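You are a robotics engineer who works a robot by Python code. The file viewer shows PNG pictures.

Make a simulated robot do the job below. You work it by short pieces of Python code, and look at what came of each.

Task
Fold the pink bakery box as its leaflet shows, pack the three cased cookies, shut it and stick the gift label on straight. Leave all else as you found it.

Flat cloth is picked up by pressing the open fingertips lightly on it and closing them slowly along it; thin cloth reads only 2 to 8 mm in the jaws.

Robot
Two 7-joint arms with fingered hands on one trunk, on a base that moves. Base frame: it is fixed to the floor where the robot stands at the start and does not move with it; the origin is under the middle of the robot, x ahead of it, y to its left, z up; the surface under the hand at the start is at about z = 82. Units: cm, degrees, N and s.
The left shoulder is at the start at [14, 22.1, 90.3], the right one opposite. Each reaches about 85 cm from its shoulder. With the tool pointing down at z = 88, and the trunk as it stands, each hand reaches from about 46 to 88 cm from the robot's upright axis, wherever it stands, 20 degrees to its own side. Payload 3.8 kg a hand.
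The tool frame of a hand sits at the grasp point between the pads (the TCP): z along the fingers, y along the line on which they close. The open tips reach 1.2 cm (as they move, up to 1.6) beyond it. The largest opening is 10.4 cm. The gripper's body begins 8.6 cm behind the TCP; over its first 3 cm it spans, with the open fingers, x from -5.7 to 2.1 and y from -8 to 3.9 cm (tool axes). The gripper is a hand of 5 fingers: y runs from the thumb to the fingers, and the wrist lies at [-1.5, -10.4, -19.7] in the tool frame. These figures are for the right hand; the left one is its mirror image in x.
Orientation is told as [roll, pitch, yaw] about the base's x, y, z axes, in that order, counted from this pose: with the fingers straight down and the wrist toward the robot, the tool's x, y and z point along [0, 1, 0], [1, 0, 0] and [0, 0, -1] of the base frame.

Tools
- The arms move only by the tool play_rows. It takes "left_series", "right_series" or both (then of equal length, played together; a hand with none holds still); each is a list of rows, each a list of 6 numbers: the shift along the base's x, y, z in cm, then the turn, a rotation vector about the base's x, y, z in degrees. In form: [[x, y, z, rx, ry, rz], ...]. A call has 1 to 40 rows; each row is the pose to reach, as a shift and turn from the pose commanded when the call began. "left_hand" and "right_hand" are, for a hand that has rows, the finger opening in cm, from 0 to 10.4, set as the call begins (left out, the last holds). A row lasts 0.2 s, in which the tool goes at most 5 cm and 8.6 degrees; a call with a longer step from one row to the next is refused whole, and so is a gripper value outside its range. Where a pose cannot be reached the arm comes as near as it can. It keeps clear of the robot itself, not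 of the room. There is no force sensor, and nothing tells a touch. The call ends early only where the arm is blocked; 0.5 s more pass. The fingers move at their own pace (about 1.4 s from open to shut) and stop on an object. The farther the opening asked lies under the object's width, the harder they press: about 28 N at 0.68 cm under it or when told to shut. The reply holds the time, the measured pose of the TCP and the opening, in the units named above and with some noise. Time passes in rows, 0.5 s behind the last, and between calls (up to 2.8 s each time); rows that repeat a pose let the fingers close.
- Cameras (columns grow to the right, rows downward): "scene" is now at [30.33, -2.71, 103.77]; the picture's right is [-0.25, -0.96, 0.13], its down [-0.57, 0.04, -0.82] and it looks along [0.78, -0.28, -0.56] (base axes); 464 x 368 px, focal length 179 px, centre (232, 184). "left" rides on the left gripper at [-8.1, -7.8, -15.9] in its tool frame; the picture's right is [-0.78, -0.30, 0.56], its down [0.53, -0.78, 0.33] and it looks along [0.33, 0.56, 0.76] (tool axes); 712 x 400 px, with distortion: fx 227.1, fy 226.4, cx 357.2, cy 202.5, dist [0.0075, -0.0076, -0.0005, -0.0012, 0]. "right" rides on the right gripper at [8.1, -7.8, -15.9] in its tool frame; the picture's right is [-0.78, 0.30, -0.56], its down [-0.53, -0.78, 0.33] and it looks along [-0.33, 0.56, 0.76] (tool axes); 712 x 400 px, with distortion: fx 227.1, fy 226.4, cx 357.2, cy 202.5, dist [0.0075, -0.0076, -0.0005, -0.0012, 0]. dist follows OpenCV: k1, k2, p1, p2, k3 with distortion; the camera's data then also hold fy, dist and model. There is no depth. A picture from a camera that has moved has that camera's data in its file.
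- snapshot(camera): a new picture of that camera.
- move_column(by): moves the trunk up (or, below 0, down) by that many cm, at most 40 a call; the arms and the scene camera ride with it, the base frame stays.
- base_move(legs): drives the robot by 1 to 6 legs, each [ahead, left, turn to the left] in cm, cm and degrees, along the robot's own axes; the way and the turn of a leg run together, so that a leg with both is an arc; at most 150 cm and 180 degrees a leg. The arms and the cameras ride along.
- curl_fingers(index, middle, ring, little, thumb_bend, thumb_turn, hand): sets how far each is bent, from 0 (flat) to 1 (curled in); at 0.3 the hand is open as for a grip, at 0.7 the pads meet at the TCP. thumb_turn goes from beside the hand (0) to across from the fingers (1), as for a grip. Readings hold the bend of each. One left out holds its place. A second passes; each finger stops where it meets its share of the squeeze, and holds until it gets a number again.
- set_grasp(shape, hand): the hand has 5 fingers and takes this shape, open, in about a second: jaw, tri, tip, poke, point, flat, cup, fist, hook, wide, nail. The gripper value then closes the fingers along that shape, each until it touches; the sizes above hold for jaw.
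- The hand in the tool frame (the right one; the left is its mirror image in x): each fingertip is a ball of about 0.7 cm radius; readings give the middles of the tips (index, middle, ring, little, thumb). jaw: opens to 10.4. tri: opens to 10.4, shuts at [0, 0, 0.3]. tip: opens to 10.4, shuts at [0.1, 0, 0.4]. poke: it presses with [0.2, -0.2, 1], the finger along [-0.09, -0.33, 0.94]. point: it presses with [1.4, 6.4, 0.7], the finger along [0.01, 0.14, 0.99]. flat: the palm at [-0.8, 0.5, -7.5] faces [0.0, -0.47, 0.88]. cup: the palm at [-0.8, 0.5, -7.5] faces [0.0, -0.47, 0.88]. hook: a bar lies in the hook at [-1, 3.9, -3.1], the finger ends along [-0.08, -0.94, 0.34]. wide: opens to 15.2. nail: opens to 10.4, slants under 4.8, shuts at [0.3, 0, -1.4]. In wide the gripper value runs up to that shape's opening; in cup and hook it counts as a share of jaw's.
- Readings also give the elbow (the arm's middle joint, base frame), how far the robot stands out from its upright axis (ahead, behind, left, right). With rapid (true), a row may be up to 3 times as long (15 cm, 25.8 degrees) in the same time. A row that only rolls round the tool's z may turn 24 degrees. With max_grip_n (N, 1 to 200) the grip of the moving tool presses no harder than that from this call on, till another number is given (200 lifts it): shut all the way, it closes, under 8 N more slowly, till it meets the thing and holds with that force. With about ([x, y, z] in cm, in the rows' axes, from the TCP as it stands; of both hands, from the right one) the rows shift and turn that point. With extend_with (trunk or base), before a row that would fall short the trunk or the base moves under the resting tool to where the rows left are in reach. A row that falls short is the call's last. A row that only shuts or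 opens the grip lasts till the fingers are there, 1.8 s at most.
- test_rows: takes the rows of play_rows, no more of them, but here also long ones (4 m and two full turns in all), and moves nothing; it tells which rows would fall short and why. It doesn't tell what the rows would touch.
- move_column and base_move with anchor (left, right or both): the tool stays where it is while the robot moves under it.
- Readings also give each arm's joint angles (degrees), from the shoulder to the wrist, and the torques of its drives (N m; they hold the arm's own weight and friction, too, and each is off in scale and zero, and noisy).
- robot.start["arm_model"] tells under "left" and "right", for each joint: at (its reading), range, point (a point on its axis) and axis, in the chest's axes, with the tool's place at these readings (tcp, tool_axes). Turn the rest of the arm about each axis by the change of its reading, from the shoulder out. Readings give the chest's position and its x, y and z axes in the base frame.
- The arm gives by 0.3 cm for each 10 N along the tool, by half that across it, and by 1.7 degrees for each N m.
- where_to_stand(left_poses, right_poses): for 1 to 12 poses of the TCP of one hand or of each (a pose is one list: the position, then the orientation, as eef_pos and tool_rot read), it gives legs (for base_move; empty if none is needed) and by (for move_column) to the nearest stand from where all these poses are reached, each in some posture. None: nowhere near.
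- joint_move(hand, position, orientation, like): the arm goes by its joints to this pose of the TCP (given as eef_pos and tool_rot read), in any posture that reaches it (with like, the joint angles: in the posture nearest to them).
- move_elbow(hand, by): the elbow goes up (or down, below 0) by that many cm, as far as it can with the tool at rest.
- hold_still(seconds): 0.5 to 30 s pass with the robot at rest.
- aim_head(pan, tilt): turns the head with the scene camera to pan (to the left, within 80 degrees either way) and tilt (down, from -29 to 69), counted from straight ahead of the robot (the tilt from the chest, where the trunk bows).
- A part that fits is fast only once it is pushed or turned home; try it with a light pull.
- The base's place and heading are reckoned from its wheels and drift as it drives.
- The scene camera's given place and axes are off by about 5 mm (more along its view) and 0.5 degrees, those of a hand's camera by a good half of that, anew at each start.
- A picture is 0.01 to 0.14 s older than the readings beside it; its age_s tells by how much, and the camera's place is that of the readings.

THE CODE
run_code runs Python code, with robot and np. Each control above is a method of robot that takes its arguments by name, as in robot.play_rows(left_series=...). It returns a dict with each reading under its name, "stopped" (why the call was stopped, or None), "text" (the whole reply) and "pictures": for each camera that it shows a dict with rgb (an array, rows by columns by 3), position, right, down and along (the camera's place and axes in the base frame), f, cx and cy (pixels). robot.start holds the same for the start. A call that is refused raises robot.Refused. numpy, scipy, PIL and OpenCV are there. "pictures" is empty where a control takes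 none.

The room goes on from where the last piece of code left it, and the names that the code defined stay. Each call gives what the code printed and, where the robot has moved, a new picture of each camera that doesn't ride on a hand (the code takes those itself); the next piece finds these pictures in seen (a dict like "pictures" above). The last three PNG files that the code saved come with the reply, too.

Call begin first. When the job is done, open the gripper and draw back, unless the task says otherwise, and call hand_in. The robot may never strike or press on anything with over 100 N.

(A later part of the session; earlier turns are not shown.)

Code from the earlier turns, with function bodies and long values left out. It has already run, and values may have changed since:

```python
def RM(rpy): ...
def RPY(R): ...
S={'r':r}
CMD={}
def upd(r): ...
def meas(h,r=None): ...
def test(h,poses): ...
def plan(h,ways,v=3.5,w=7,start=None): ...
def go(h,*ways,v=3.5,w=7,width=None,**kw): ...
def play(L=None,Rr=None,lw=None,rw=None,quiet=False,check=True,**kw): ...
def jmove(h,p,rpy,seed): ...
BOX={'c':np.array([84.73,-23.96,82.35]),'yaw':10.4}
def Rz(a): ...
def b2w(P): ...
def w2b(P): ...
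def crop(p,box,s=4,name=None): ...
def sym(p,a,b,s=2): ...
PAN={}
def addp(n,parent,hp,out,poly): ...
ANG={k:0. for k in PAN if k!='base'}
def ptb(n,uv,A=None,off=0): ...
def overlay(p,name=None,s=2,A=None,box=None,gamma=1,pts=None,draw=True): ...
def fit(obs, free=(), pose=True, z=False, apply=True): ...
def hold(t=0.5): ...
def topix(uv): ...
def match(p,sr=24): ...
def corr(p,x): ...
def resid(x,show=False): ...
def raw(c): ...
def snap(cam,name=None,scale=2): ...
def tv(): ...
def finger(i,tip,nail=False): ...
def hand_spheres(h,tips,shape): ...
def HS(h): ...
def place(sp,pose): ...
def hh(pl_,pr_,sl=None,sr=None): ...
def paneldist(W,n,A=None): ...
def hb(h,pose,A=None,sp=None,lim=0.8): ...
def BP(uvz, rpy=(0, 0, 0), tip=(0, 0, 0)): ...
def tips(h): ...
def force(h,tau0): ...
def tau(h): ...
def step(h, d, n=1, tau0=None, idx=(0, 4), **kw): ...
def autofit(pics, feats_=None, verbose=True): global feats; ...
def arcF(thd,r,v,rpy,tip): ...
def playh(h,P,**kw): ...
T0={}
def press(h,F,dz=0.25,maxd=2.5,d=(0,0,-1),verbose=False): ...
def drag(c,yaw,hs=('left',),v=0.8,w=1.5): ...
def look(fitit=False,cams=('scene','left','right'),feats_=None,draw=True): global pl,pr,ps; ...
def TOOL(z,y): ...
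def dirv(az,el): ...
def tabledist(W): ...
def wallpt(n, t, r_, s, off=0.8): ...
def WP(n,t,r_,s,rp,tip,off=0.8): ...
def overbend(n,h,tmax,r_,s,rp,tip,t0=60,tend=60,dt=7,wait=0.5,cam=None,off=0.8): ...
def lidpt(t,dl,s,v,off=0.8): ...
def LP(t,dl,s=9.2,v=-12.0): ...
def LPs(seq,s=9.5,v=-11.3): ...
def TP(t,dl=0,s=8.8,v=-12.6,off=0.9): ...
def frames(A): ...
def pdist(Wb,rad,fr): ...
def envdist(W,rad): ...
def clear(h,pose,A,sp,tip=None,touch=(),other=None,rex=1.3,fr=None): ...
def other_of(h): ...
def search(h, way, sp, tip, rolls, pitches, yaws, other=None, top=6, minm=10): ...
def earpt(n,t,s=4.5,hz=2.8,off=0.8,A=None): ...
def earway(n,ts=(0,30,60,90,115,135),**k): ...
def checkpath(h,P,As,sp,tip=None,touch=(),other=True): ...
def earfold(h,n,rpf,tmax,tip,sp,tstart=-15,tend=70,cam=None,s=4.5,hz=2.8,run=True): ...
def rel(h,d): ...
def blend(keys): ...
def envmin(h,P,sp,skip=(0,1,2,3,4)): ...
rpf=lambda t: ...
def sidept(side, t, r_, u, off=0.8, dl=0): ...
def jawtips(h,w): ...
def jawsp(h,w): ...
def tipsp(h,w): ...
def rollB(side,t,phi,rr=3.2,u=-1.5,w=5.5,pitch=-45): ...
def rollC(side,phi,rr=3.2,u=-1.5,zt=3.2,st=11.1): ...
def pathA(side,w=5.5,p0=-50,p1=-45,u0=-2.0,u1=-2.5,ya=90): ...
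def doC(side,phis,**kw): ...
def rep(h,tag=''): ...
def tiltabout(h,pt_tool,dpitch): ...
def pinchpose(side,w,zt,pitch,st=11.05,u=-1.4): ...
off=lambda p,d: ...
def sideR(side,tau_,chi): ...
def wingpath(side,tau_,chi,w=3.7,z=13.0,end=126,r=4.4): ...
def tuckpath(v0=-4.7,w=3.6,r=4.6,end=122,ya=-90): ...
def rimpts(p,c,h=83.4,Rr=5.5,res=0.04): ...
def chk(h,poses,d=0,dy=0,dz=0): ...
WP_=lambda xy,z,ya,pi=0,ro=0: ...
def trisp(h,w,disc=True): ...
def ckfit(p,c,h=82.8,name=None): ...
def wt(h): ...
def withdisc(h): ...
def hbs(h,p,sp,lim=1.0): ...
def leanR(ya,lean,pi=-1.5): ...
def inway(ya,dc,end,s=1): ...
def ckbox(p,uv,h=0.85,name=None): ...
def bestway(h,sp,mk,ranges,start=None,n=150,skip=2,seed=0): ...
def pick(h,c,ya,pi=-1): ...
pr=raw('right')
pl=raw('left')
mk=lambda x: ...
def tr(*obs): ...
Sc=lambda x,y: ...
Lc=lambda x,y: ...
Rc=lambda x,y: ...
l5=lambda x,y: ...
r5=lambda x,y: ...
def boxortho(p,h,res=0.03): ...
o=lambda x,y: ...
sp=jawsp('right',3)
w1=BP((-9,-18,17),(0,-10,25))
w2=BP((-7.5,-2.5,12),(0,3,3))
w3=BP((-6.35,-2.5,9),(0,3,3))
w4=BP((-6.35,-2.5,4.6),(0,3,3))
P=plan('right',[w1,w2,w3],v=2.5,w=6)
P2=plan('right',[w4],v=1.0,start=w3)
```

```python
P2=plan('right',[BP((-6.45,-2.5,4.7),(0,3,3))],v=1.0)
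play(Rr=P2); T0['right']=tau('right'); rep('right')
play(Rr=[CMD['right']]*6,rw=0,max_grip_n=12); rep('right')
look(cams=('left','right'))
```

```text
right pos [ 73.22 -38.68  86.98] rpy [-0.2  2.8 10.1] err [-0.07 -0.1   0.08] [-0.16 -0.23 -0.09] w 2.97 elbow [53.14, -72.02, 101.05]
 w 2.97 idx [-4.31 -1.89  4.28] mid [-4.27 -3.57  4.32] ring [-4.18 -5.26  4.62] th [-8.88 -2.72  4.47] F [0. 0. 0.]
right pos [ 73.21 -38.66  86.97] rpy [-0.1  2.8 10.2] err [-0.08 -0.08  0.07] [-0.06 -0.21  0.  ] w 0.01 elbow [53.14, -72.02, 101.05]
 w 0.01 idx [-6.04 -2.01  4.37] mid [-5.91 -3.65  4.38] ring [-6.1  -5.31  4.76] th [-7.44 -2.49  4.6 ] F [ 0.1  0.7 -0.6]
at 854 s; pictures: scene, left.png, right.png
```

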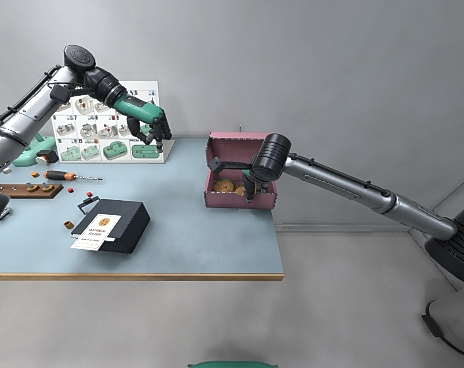

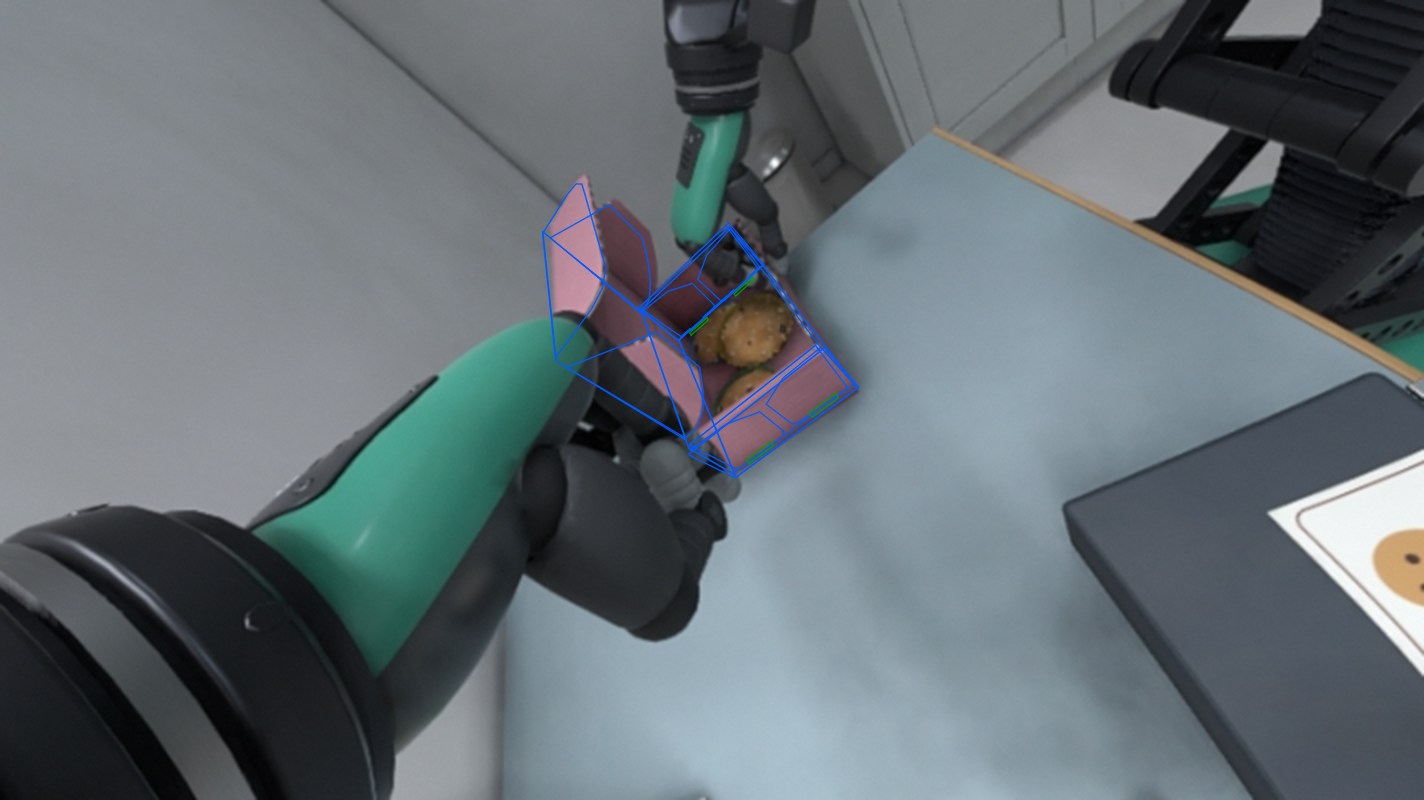

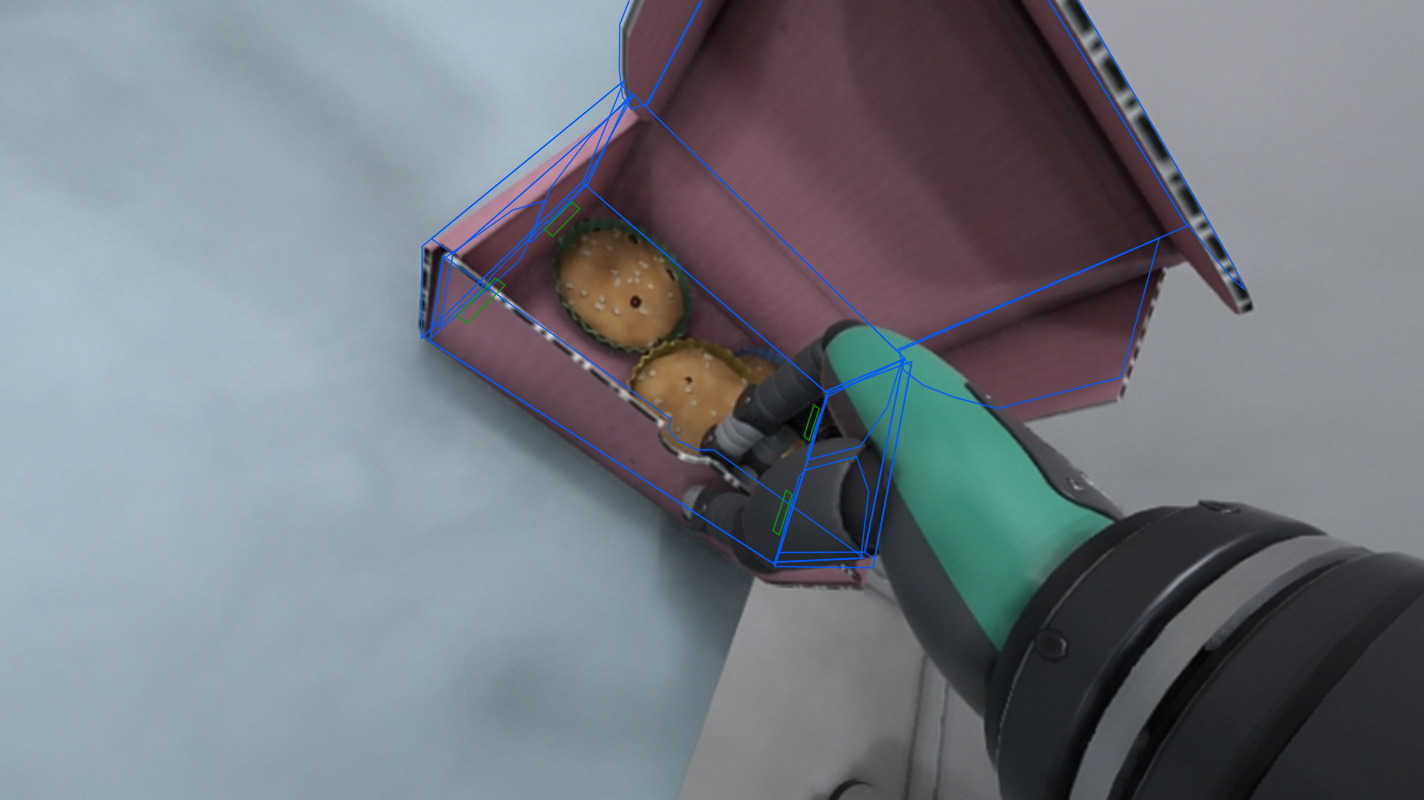

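```python
go('left',off(CMD['left'],(-1,6,1)),v=2.5,quiet=True)
print(w2b(CMD['left'][0]))
drag((78.9,-29.5),8.2,hs=('right',),v=0.7)
look(cams=('scene','left','right'))
print(BOX)
```

```text
[-0.98 28.08 18.03]
right [ 0.87 -0.1  -2.  ]
{'c': array([ 78.9, -29.5,  82.2]), 'yaw': 8.2}
at 858 s; pictures: scene, scene.png, left.png, right.png
```

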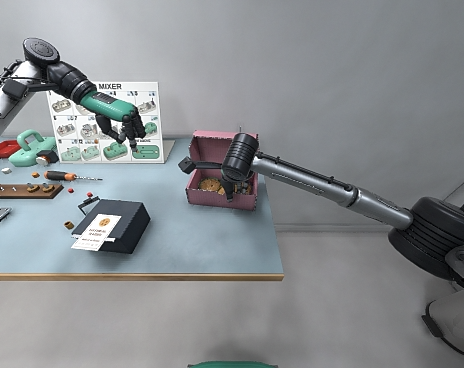

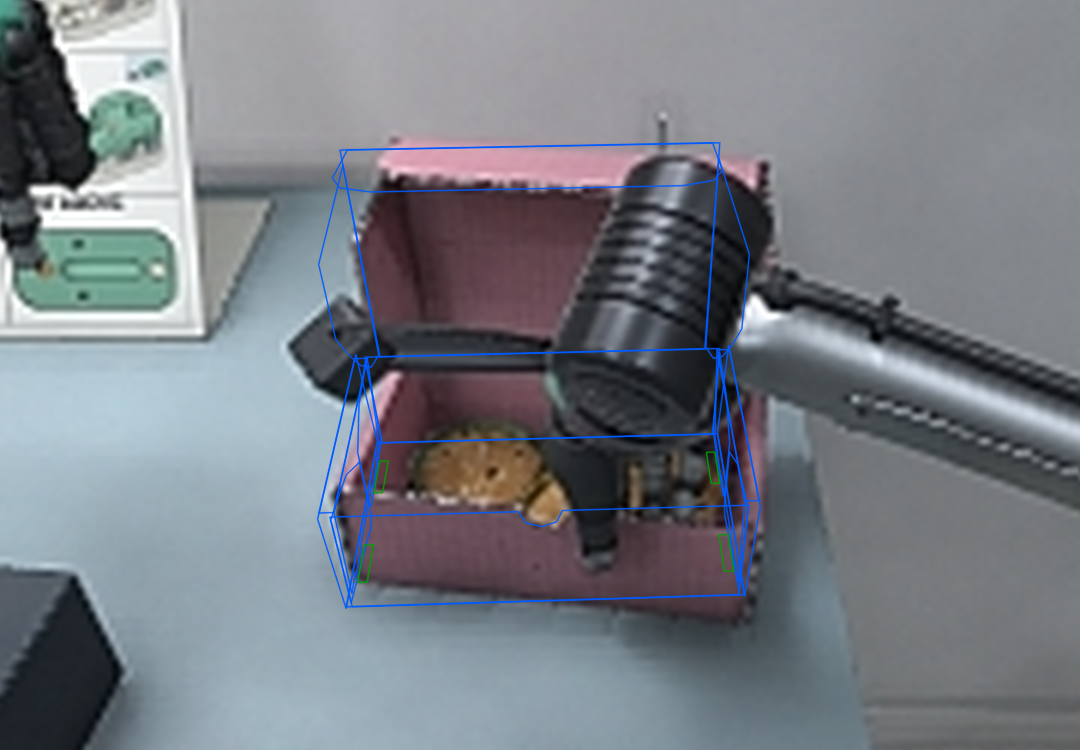

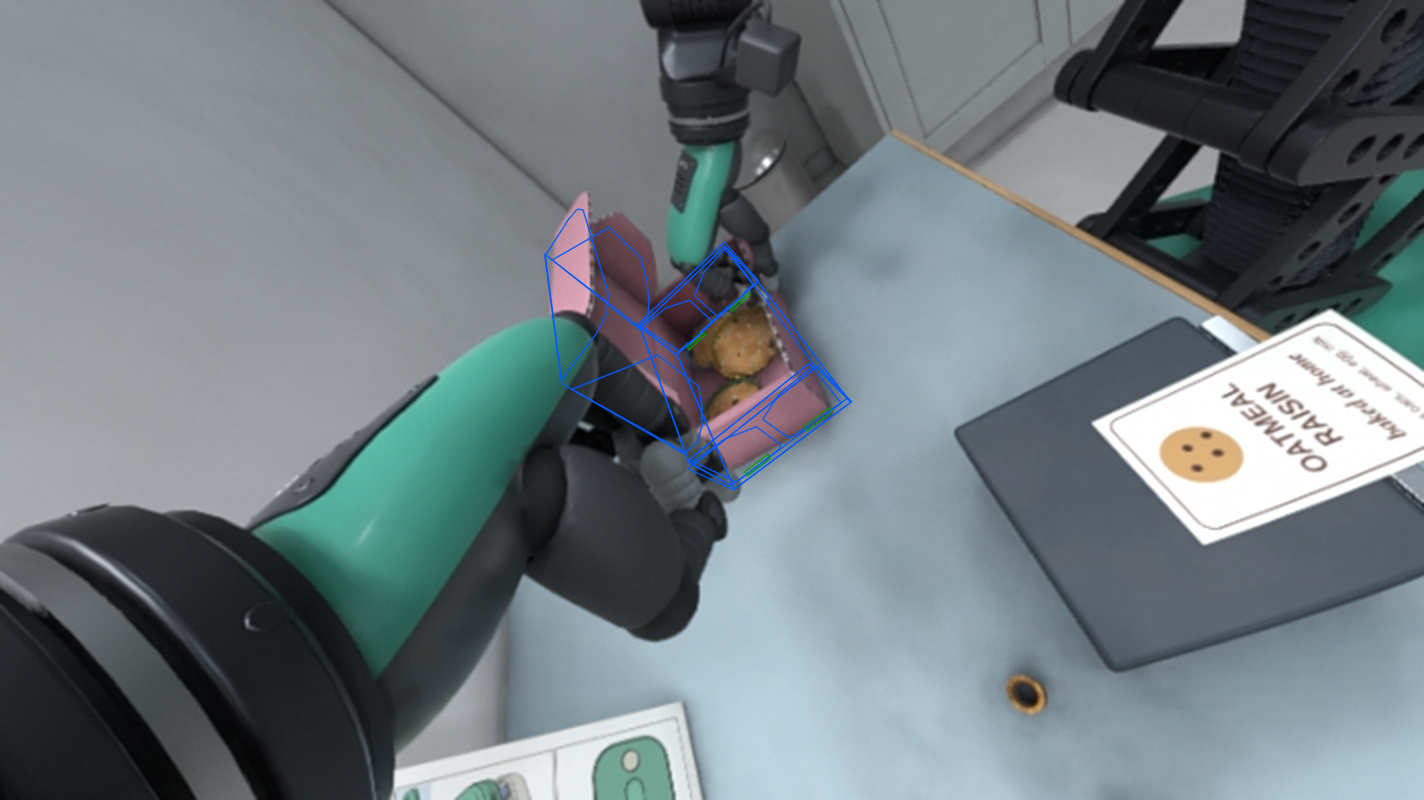

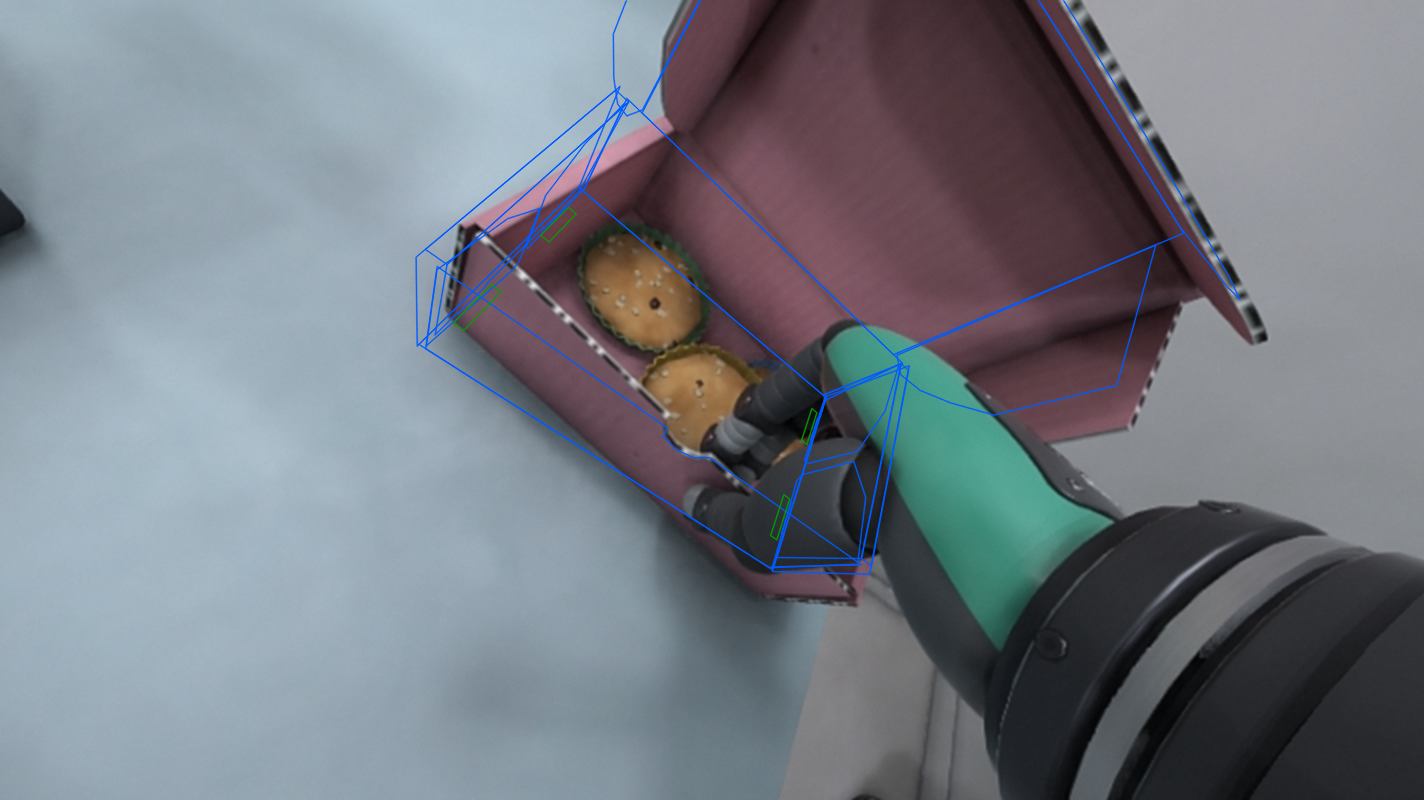

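```python
for n,p in PAN.items():
    print(n, {k:(np.round(v,2).tolist() if isinstance(v,np.ndarray) else v) for k,v in p.items()} if isinstance(p,dict) else [np.round(x,2).tolist() if isinstance(x,np.ndarray) else x for x in p])
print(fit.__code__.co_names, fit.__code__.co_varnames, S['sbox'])
```

```text
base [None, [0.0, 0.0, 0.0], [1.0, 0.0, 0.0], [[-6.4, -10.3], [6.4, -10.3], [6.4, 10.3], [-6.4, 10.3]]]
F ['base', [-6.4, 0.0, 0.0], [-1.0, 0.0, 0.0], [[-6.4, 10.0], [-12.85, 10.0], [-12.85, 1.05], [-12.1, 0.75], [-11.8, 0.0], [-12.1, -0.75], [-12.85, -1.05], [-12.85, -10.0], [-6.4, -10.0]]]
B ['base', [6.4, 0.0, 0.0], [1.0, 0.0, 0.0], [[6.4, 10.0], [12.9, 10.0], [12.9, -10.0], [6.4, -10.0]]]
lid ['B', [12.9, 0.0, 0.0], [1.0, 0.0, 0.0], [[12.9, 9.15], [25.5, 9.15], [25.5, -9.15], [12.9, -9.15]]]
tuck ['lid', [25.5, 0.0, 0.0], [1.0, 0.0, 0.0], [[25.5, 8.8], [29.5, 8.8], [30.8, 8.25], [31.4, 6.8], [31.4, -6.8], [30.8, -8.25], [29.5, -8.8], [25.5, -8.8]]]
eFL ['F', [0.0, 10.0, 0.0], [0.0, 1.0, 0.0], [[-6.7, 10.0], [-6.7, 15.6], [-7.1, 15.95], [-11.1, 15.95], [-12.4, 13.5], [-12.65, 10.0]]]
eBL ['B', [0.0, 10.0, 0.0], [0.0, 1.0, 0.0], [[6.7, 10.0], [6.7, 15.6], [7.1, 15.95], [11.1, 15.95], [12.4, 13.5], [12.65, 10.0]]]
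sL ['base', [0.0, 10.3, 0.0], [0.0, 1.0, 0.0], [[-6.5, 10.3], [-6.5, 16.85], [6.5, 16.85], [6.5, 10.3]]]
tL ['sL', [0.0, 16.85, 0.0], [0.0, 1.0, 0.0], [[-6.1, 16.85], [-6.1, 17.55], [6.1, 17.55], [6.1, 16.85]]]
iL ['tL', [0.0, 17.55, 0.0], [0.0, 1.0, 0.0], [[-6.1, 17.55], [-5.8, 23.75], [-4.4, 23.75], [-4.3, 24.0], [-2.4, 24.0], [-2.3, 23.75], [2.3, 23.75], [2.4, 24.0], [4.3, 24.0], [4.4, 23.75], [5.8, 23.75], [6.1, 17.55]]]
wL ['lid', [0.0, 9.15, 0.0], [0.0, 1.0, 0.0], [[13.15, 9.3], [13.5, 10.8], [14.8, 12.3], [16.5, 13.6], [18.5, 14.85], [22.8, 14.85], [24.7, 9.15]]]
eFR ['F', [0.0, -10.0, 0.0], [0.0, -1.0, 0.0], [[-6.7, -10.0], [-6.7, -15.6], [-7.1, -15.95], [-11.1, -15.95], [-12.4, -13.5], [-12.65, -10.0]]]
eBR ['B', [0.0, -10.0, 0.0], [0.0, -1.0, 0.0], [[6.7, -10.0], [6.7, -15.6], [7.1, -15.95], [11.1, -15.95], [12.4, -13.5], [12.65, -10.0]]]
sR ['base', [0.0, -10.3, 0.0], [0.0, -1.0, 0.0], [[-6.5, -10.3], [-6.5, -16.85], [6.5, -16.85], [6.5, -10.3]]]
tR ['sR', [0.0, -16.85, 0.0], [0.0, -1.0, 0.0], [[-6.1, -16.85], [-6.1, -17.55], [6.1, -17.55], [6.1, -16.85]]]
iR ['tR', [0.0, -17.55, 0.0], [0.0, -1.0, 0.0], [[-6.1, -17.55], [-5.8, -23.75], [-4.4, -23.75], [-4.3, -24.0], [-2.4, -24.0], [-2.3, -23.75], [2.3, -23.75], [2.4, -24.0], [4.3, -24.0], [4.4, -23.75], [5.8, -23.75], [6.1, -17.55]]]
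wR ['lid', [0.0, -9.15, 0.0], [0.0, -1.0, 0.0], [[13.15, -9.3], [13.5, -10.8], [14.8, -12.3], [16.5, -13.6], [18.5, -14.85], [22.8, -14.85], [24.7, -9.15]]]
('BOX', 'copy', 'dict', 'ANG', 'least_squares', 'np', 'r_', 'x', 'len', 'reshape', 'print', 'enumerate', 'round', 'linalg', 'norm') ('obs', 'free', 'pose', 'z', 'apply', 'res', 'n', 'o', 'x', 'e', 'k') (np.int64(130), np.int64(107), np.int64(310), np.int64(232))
at 858 s; pictures: none, as the robot has not moved
```

```python
p,Rm=CMD['right']
go('right',(p+np.array([0.0,-0.7,0]),Rz(5)@Rm),v=0.3,w=1.5,quiet=True)
rep('right')
play(Rr=[CMD['right']]*4,rw=2.5,quiet=True)
go('right',off(CMD['right'],(-0.5,0,6)),v=1.0,quiet=True)
look(cams=('scene','left','right'))
```

```text
w 0.01 idx [-5.94 -2.63  4.15] mid [-5.92 -4.34  4.26] ring [-6.08 -6.1   4.63] th [-7.21 -3.27  4.35] F [ 1.6 -0.4  0.2]
at 863 s; pictures: scene, scene.png, left.png, right.png
```

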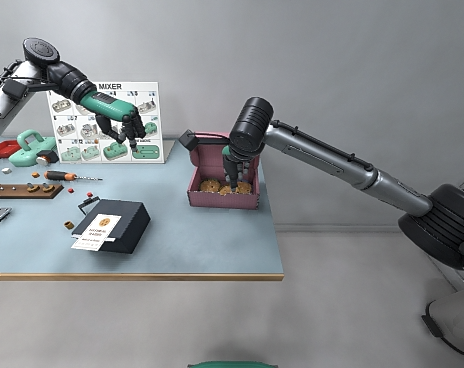

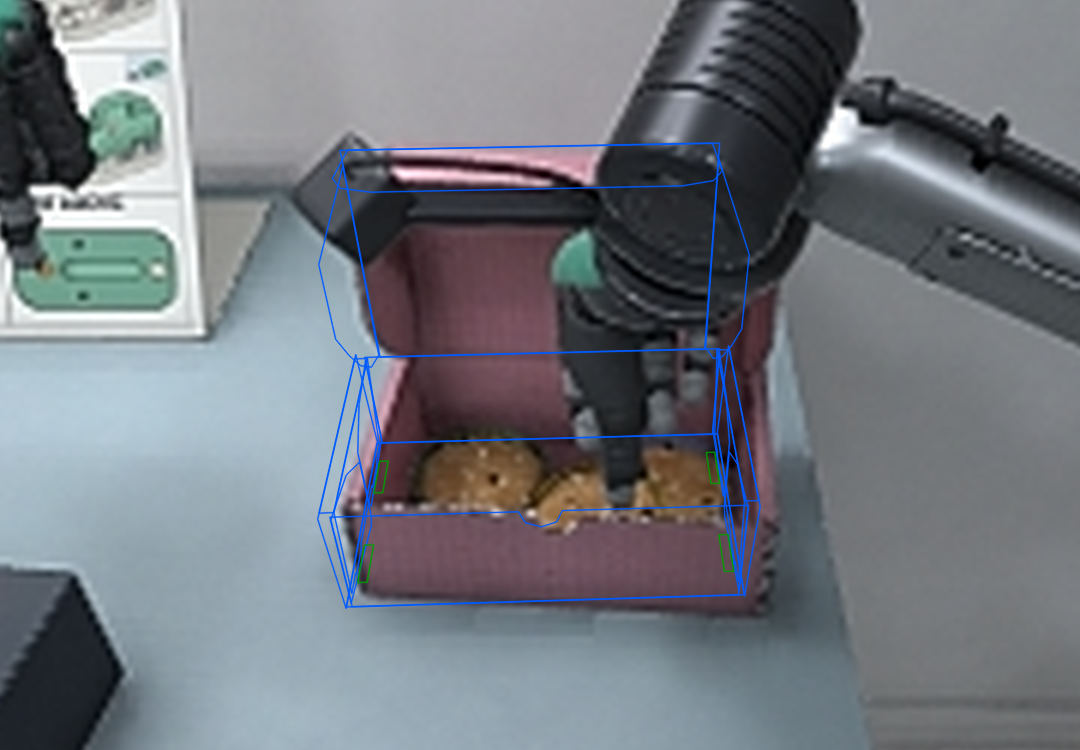

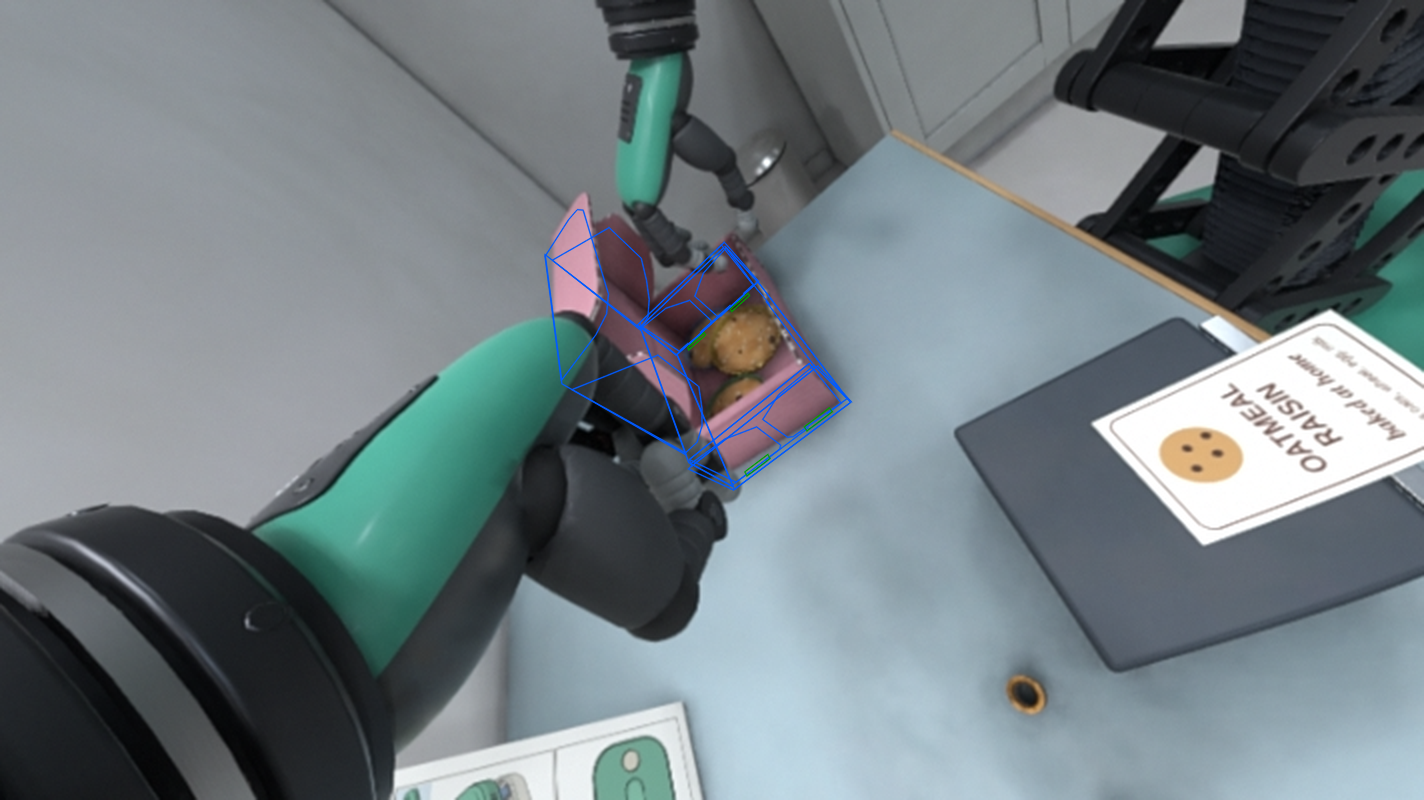

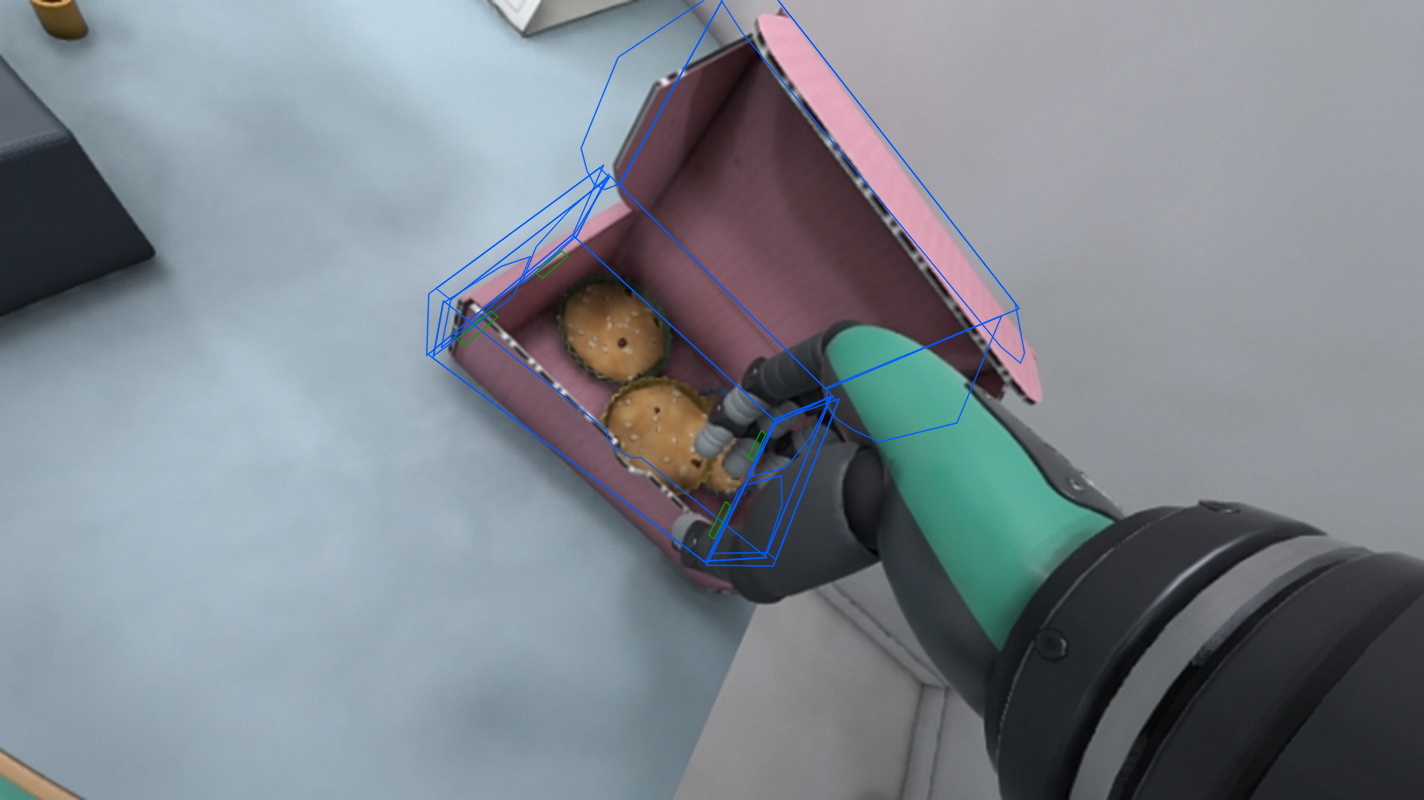

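```python
BOX['c']=np.array([78.7,-31.1,82.2]);BOX['yaw']=1.0
go('right',off(CMD['right'],(-2,0,4)),BP((-9,-14,15),(0,0,15)),v=2.0)
look(cams=('scene','left','right'))
```

```text
right pos [ 69.86 -45.24  97.18] rpy [ 0.3  0.  16.2] err [-0.09  0.01 -0.02] [0.29 0.08 0.2 ] w 2.52 elbow [50.58, -78.78, 104.75]
at 865 s; pictures: scene, scene.png, left.png, right.png
```

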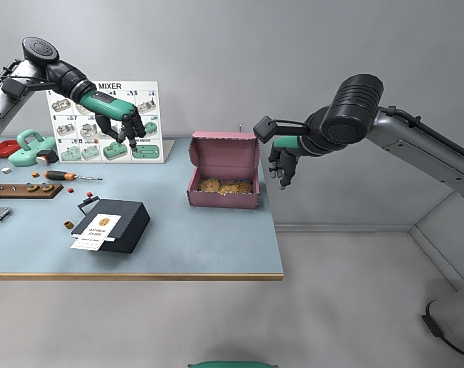

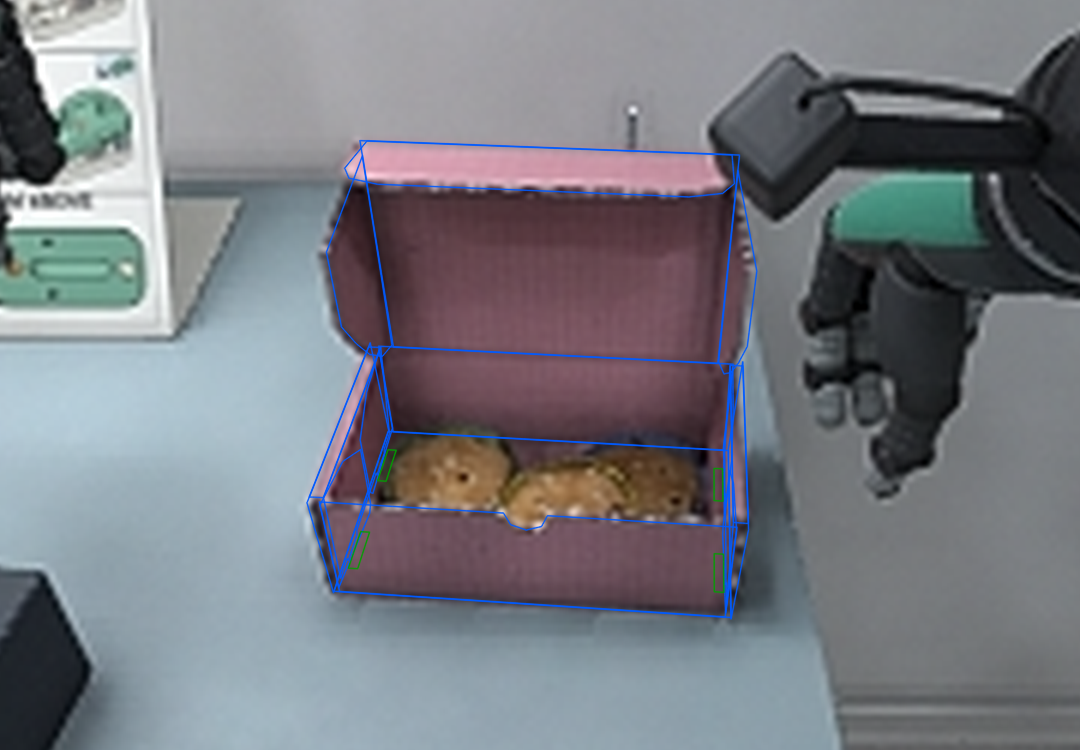

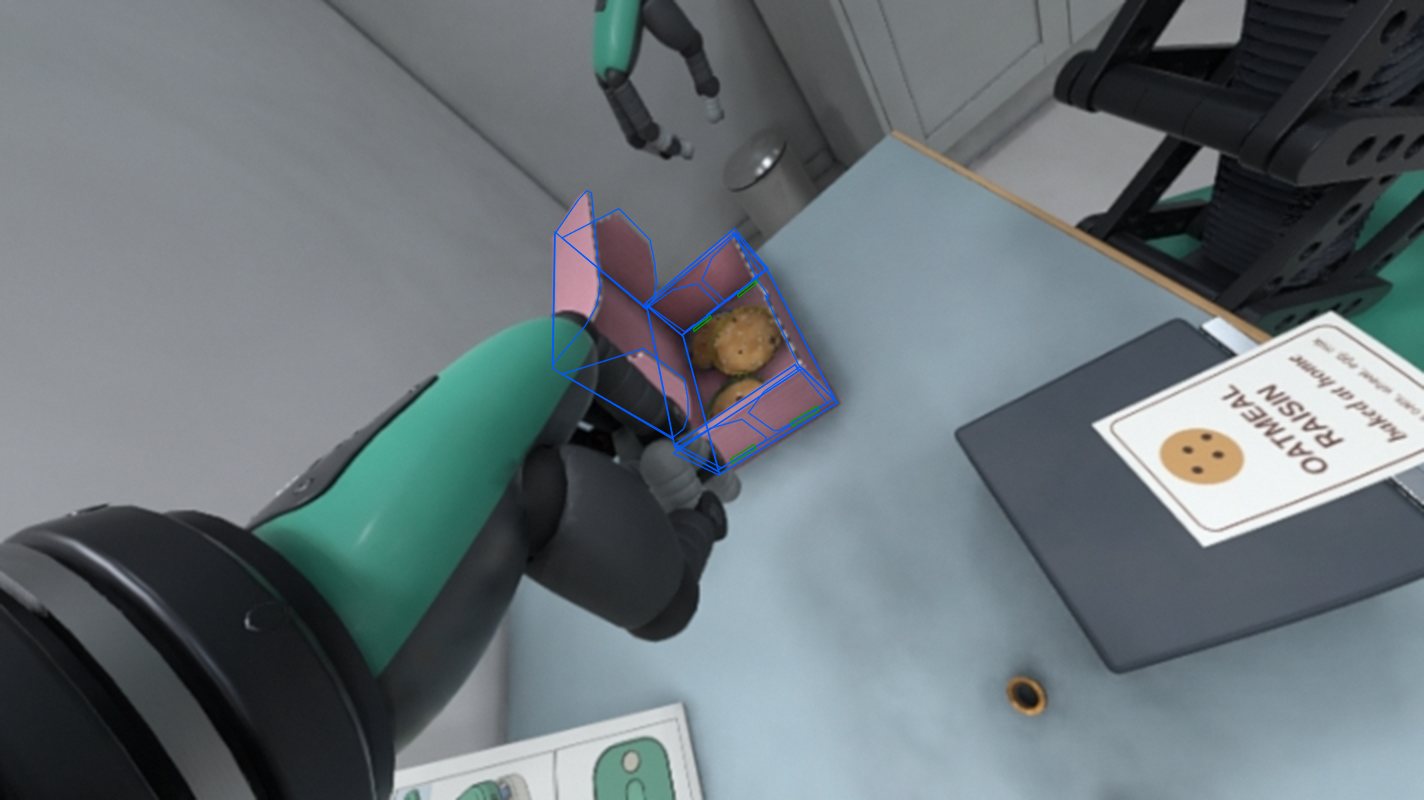

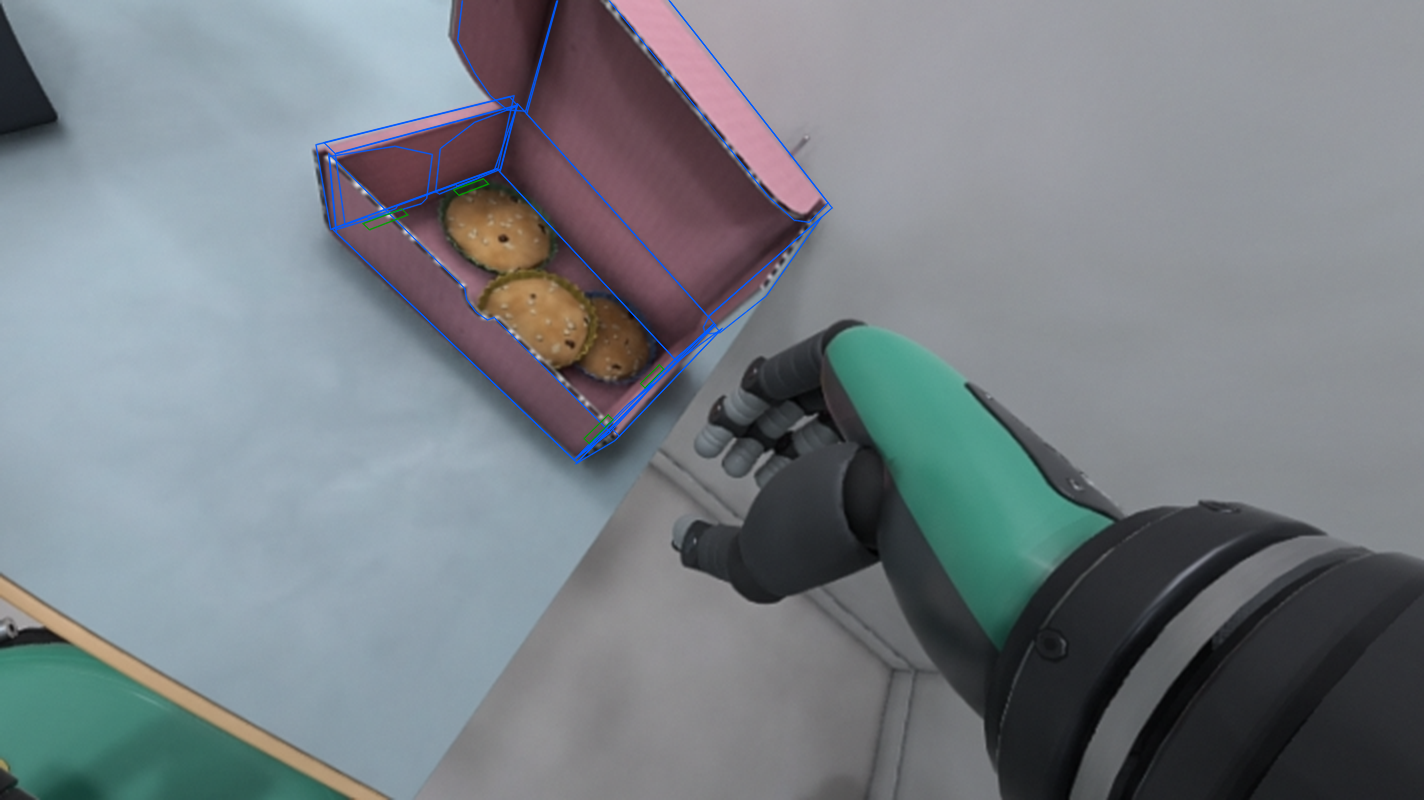

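```python
overlay(pr,'r.png' if False else 'r',s=4,box=(140,0,430,250),draw=False) if False else None
print(meas('left')[0], RPY(meas('left')[1]), S['r']['left_joint angles'])
P=plan('left',[(np.array([74,-6,104.]),RM((0,0,-10)))],v=2,w=7)
print(test('left',P).split('\n')[0], chk('left',P))
play(L=P)
upd(robot.set_grasp(shape='jaw',hand='left')); print(S['r']['left_width'],S['r']['left_joint angles'])
look(cams=('scene','left','right'))
overlay(pr,'right',s=4,box=(140,0,430,250))
```

```text
[ 74.61  -7.72 100.51] [  0.4  -6.7 -88. ] [88.0, 40.3, -46.2, 55.7, 105.7, -104.5, -73.2]
every row is in reach [(15, 44, 61), (19, 46, 66), (23, 49, 70), (27, 51, 75), (30, 54, 79), (32, 56, 83), (35, 57, 86), (36, 59, 89), (37, 60, 92), (37, 61, 94), (37, 62, 96), (35, 62, 98)]
left pos [ 74.05  -5.98 104.  ] rpy [ 0.  -0.3 -9.5] err [0.05 0.02 0.  ] [-0.05 -0.3   0.5 ] w 0.03 elbow [37.2, 8.55, 108.5]
9.75 [85.6, 60.0, -49.5, 98.2, 74.7, -82.5, 16.6]
at 869 s; pictures: scene, scene.png, left.png, right.png
```

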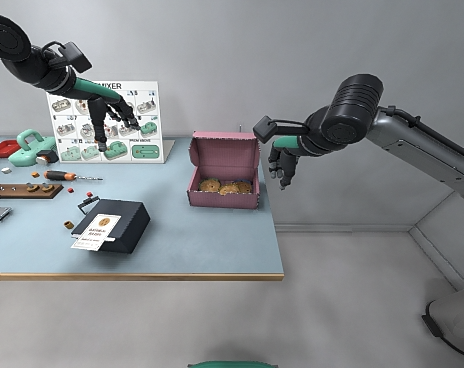

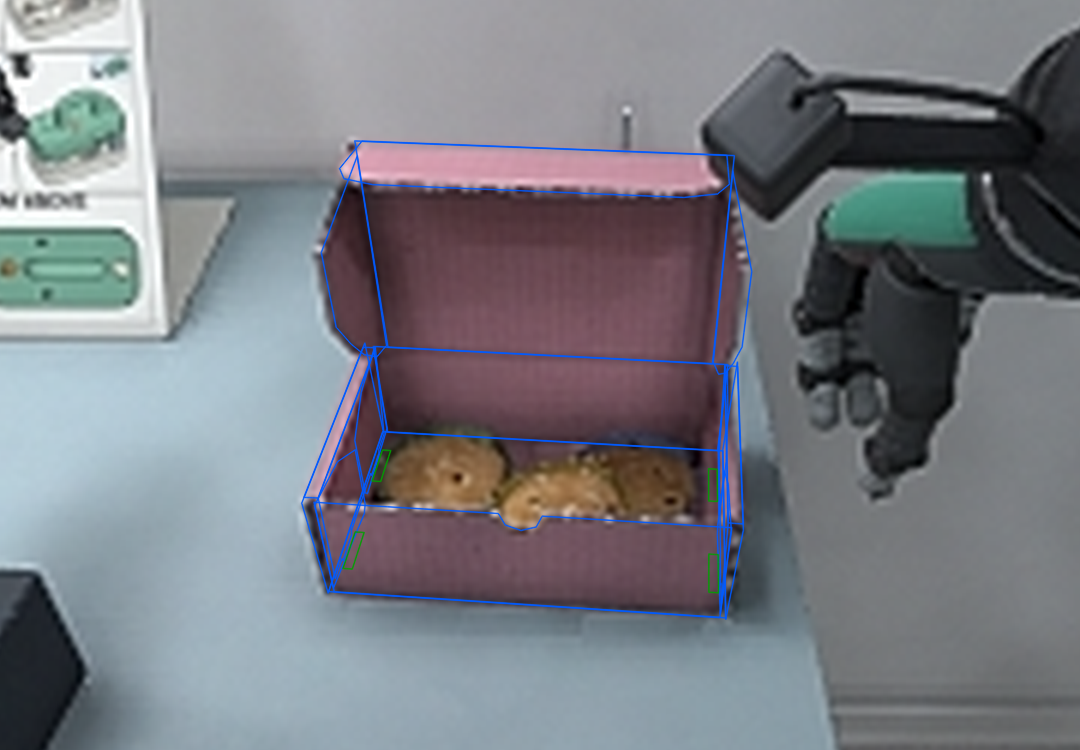

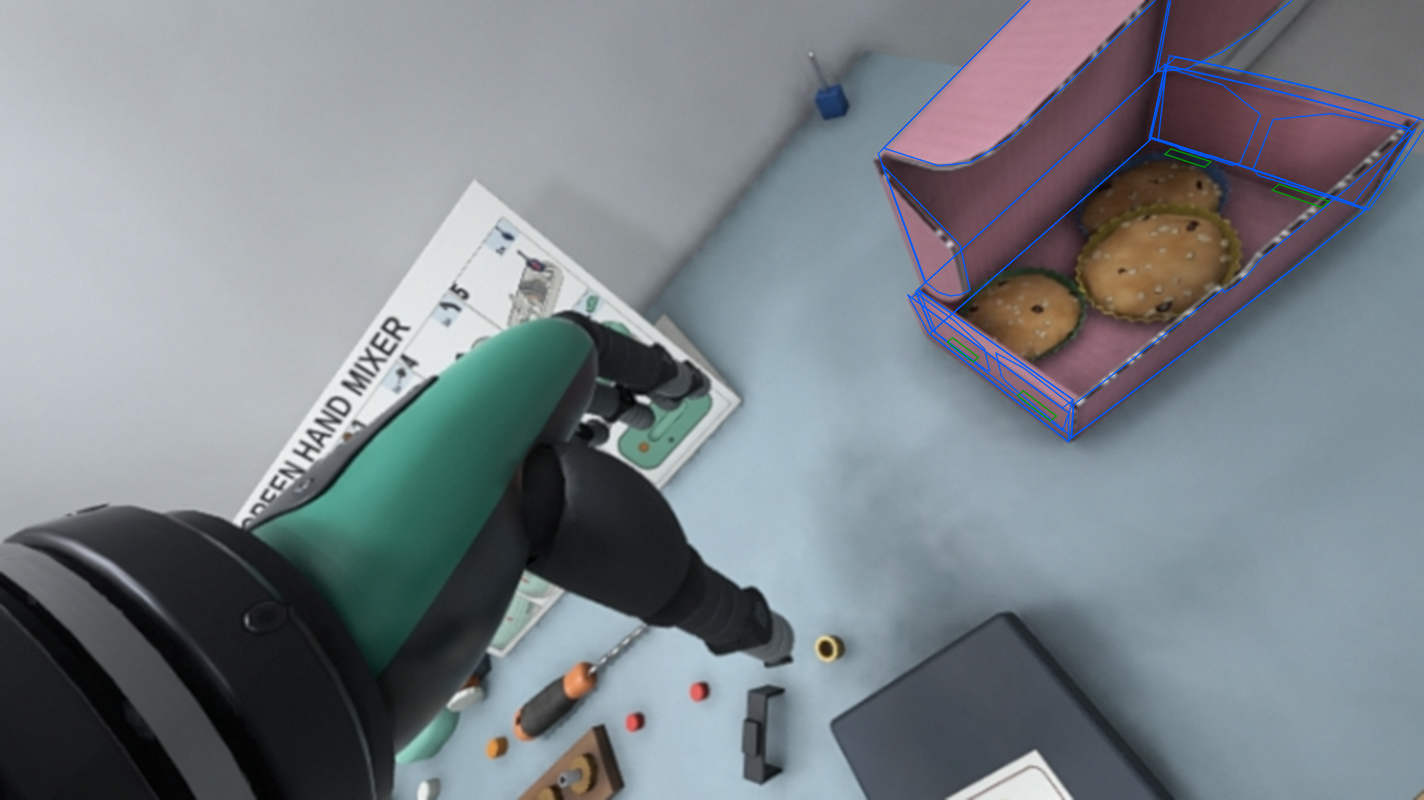

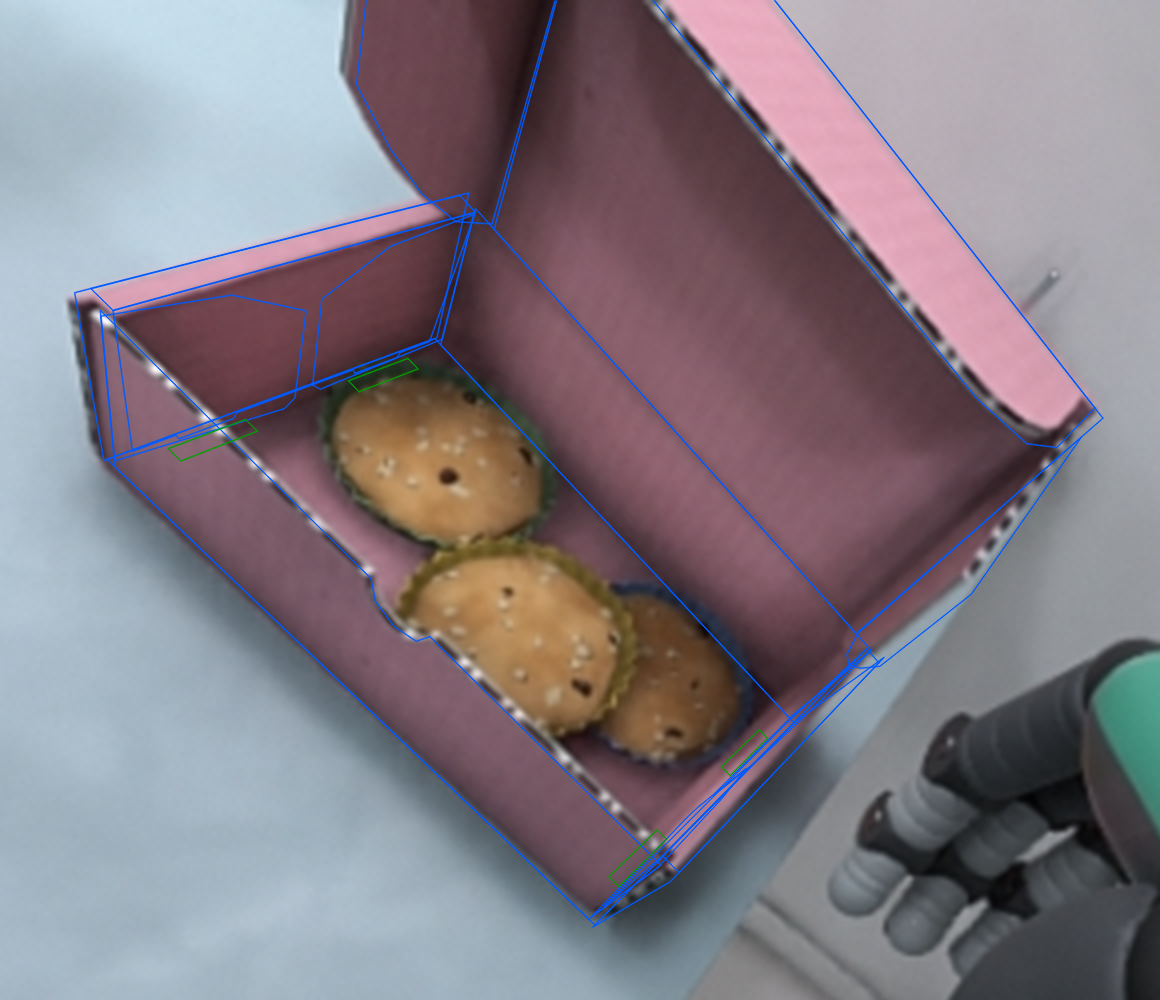

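```python
X=lambda x,y:(x+560,y)
obs=[(pr,4,'sL',(-6.5,16.85),X(72,299)),(pr,4,'F',(-12.85,10),X(97,315)),(pr,4,'F',(-12.85,1.05),X(372,575)),(pr,4,'F',(-12.85,-1.05),X(436,638)),
(pr,4,'base',(-6.4,-10.3),X(597,912)),(pr,4,'wL',(18.5,14.85),X(342,72)),(pr,4,'lid',(25.5,-9.15),X(1092,404)),(pr,4,'wR',(22.8,-14.85),X(968,578)),
(pl,2,'F',(-12.85,10),(1075,406)),(pl,2,'base',(-6.4,10.3),(1072,441)),(pl,2,'lid',(25.5,9.15),(880,160)),(pl,2,'F',(-12.85,-10),(1407,125))]
fit(obs,free=('lid','wL','wR'))
print(BOX,ANG)
overlay(pr,'right',s=4,box=(140,0,430,250)); overlay(pl,'left',s=4,box=(420,0,712,240))
```

```text
shift [ 0.11  0.16 -0.    1.62] {'lid': np.float64(1.2), 'wL': np.float64(81.5), 'wR': np.float64(82.0)} res [0.1  0.07 0.07 0.11 0.27 0.12 0.16 0.09 0.05 0.14 0.16 0.03]
{'c': array([ 78.81, -30.94,  82.2 ]), 'yaw': np.float64(2.6163895578546565)}
{'c': array([ 78.81, -30.94,  82.2 ]), 'yaw': np.float64(2.6163895578546565)} {'F': np.float64(90.93368045975582), 'B': 91, 'lid': np.float64(1.2103468880495882), 'tuck': np.float64(79.92491873102183), 'eFL': 93, 'eBL': 91, 'sL': 88, 'tL': 91, 'iL': 93, 'wL': np.float64(81.51593776065656), 'eFR': 91, 'eBR': 90, 'sR': 88, 'tR': 91, 'iR': 93, 'wR': np.float64(82.01444380561291)}
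at 869 s; pictures: right.png, left.png
```

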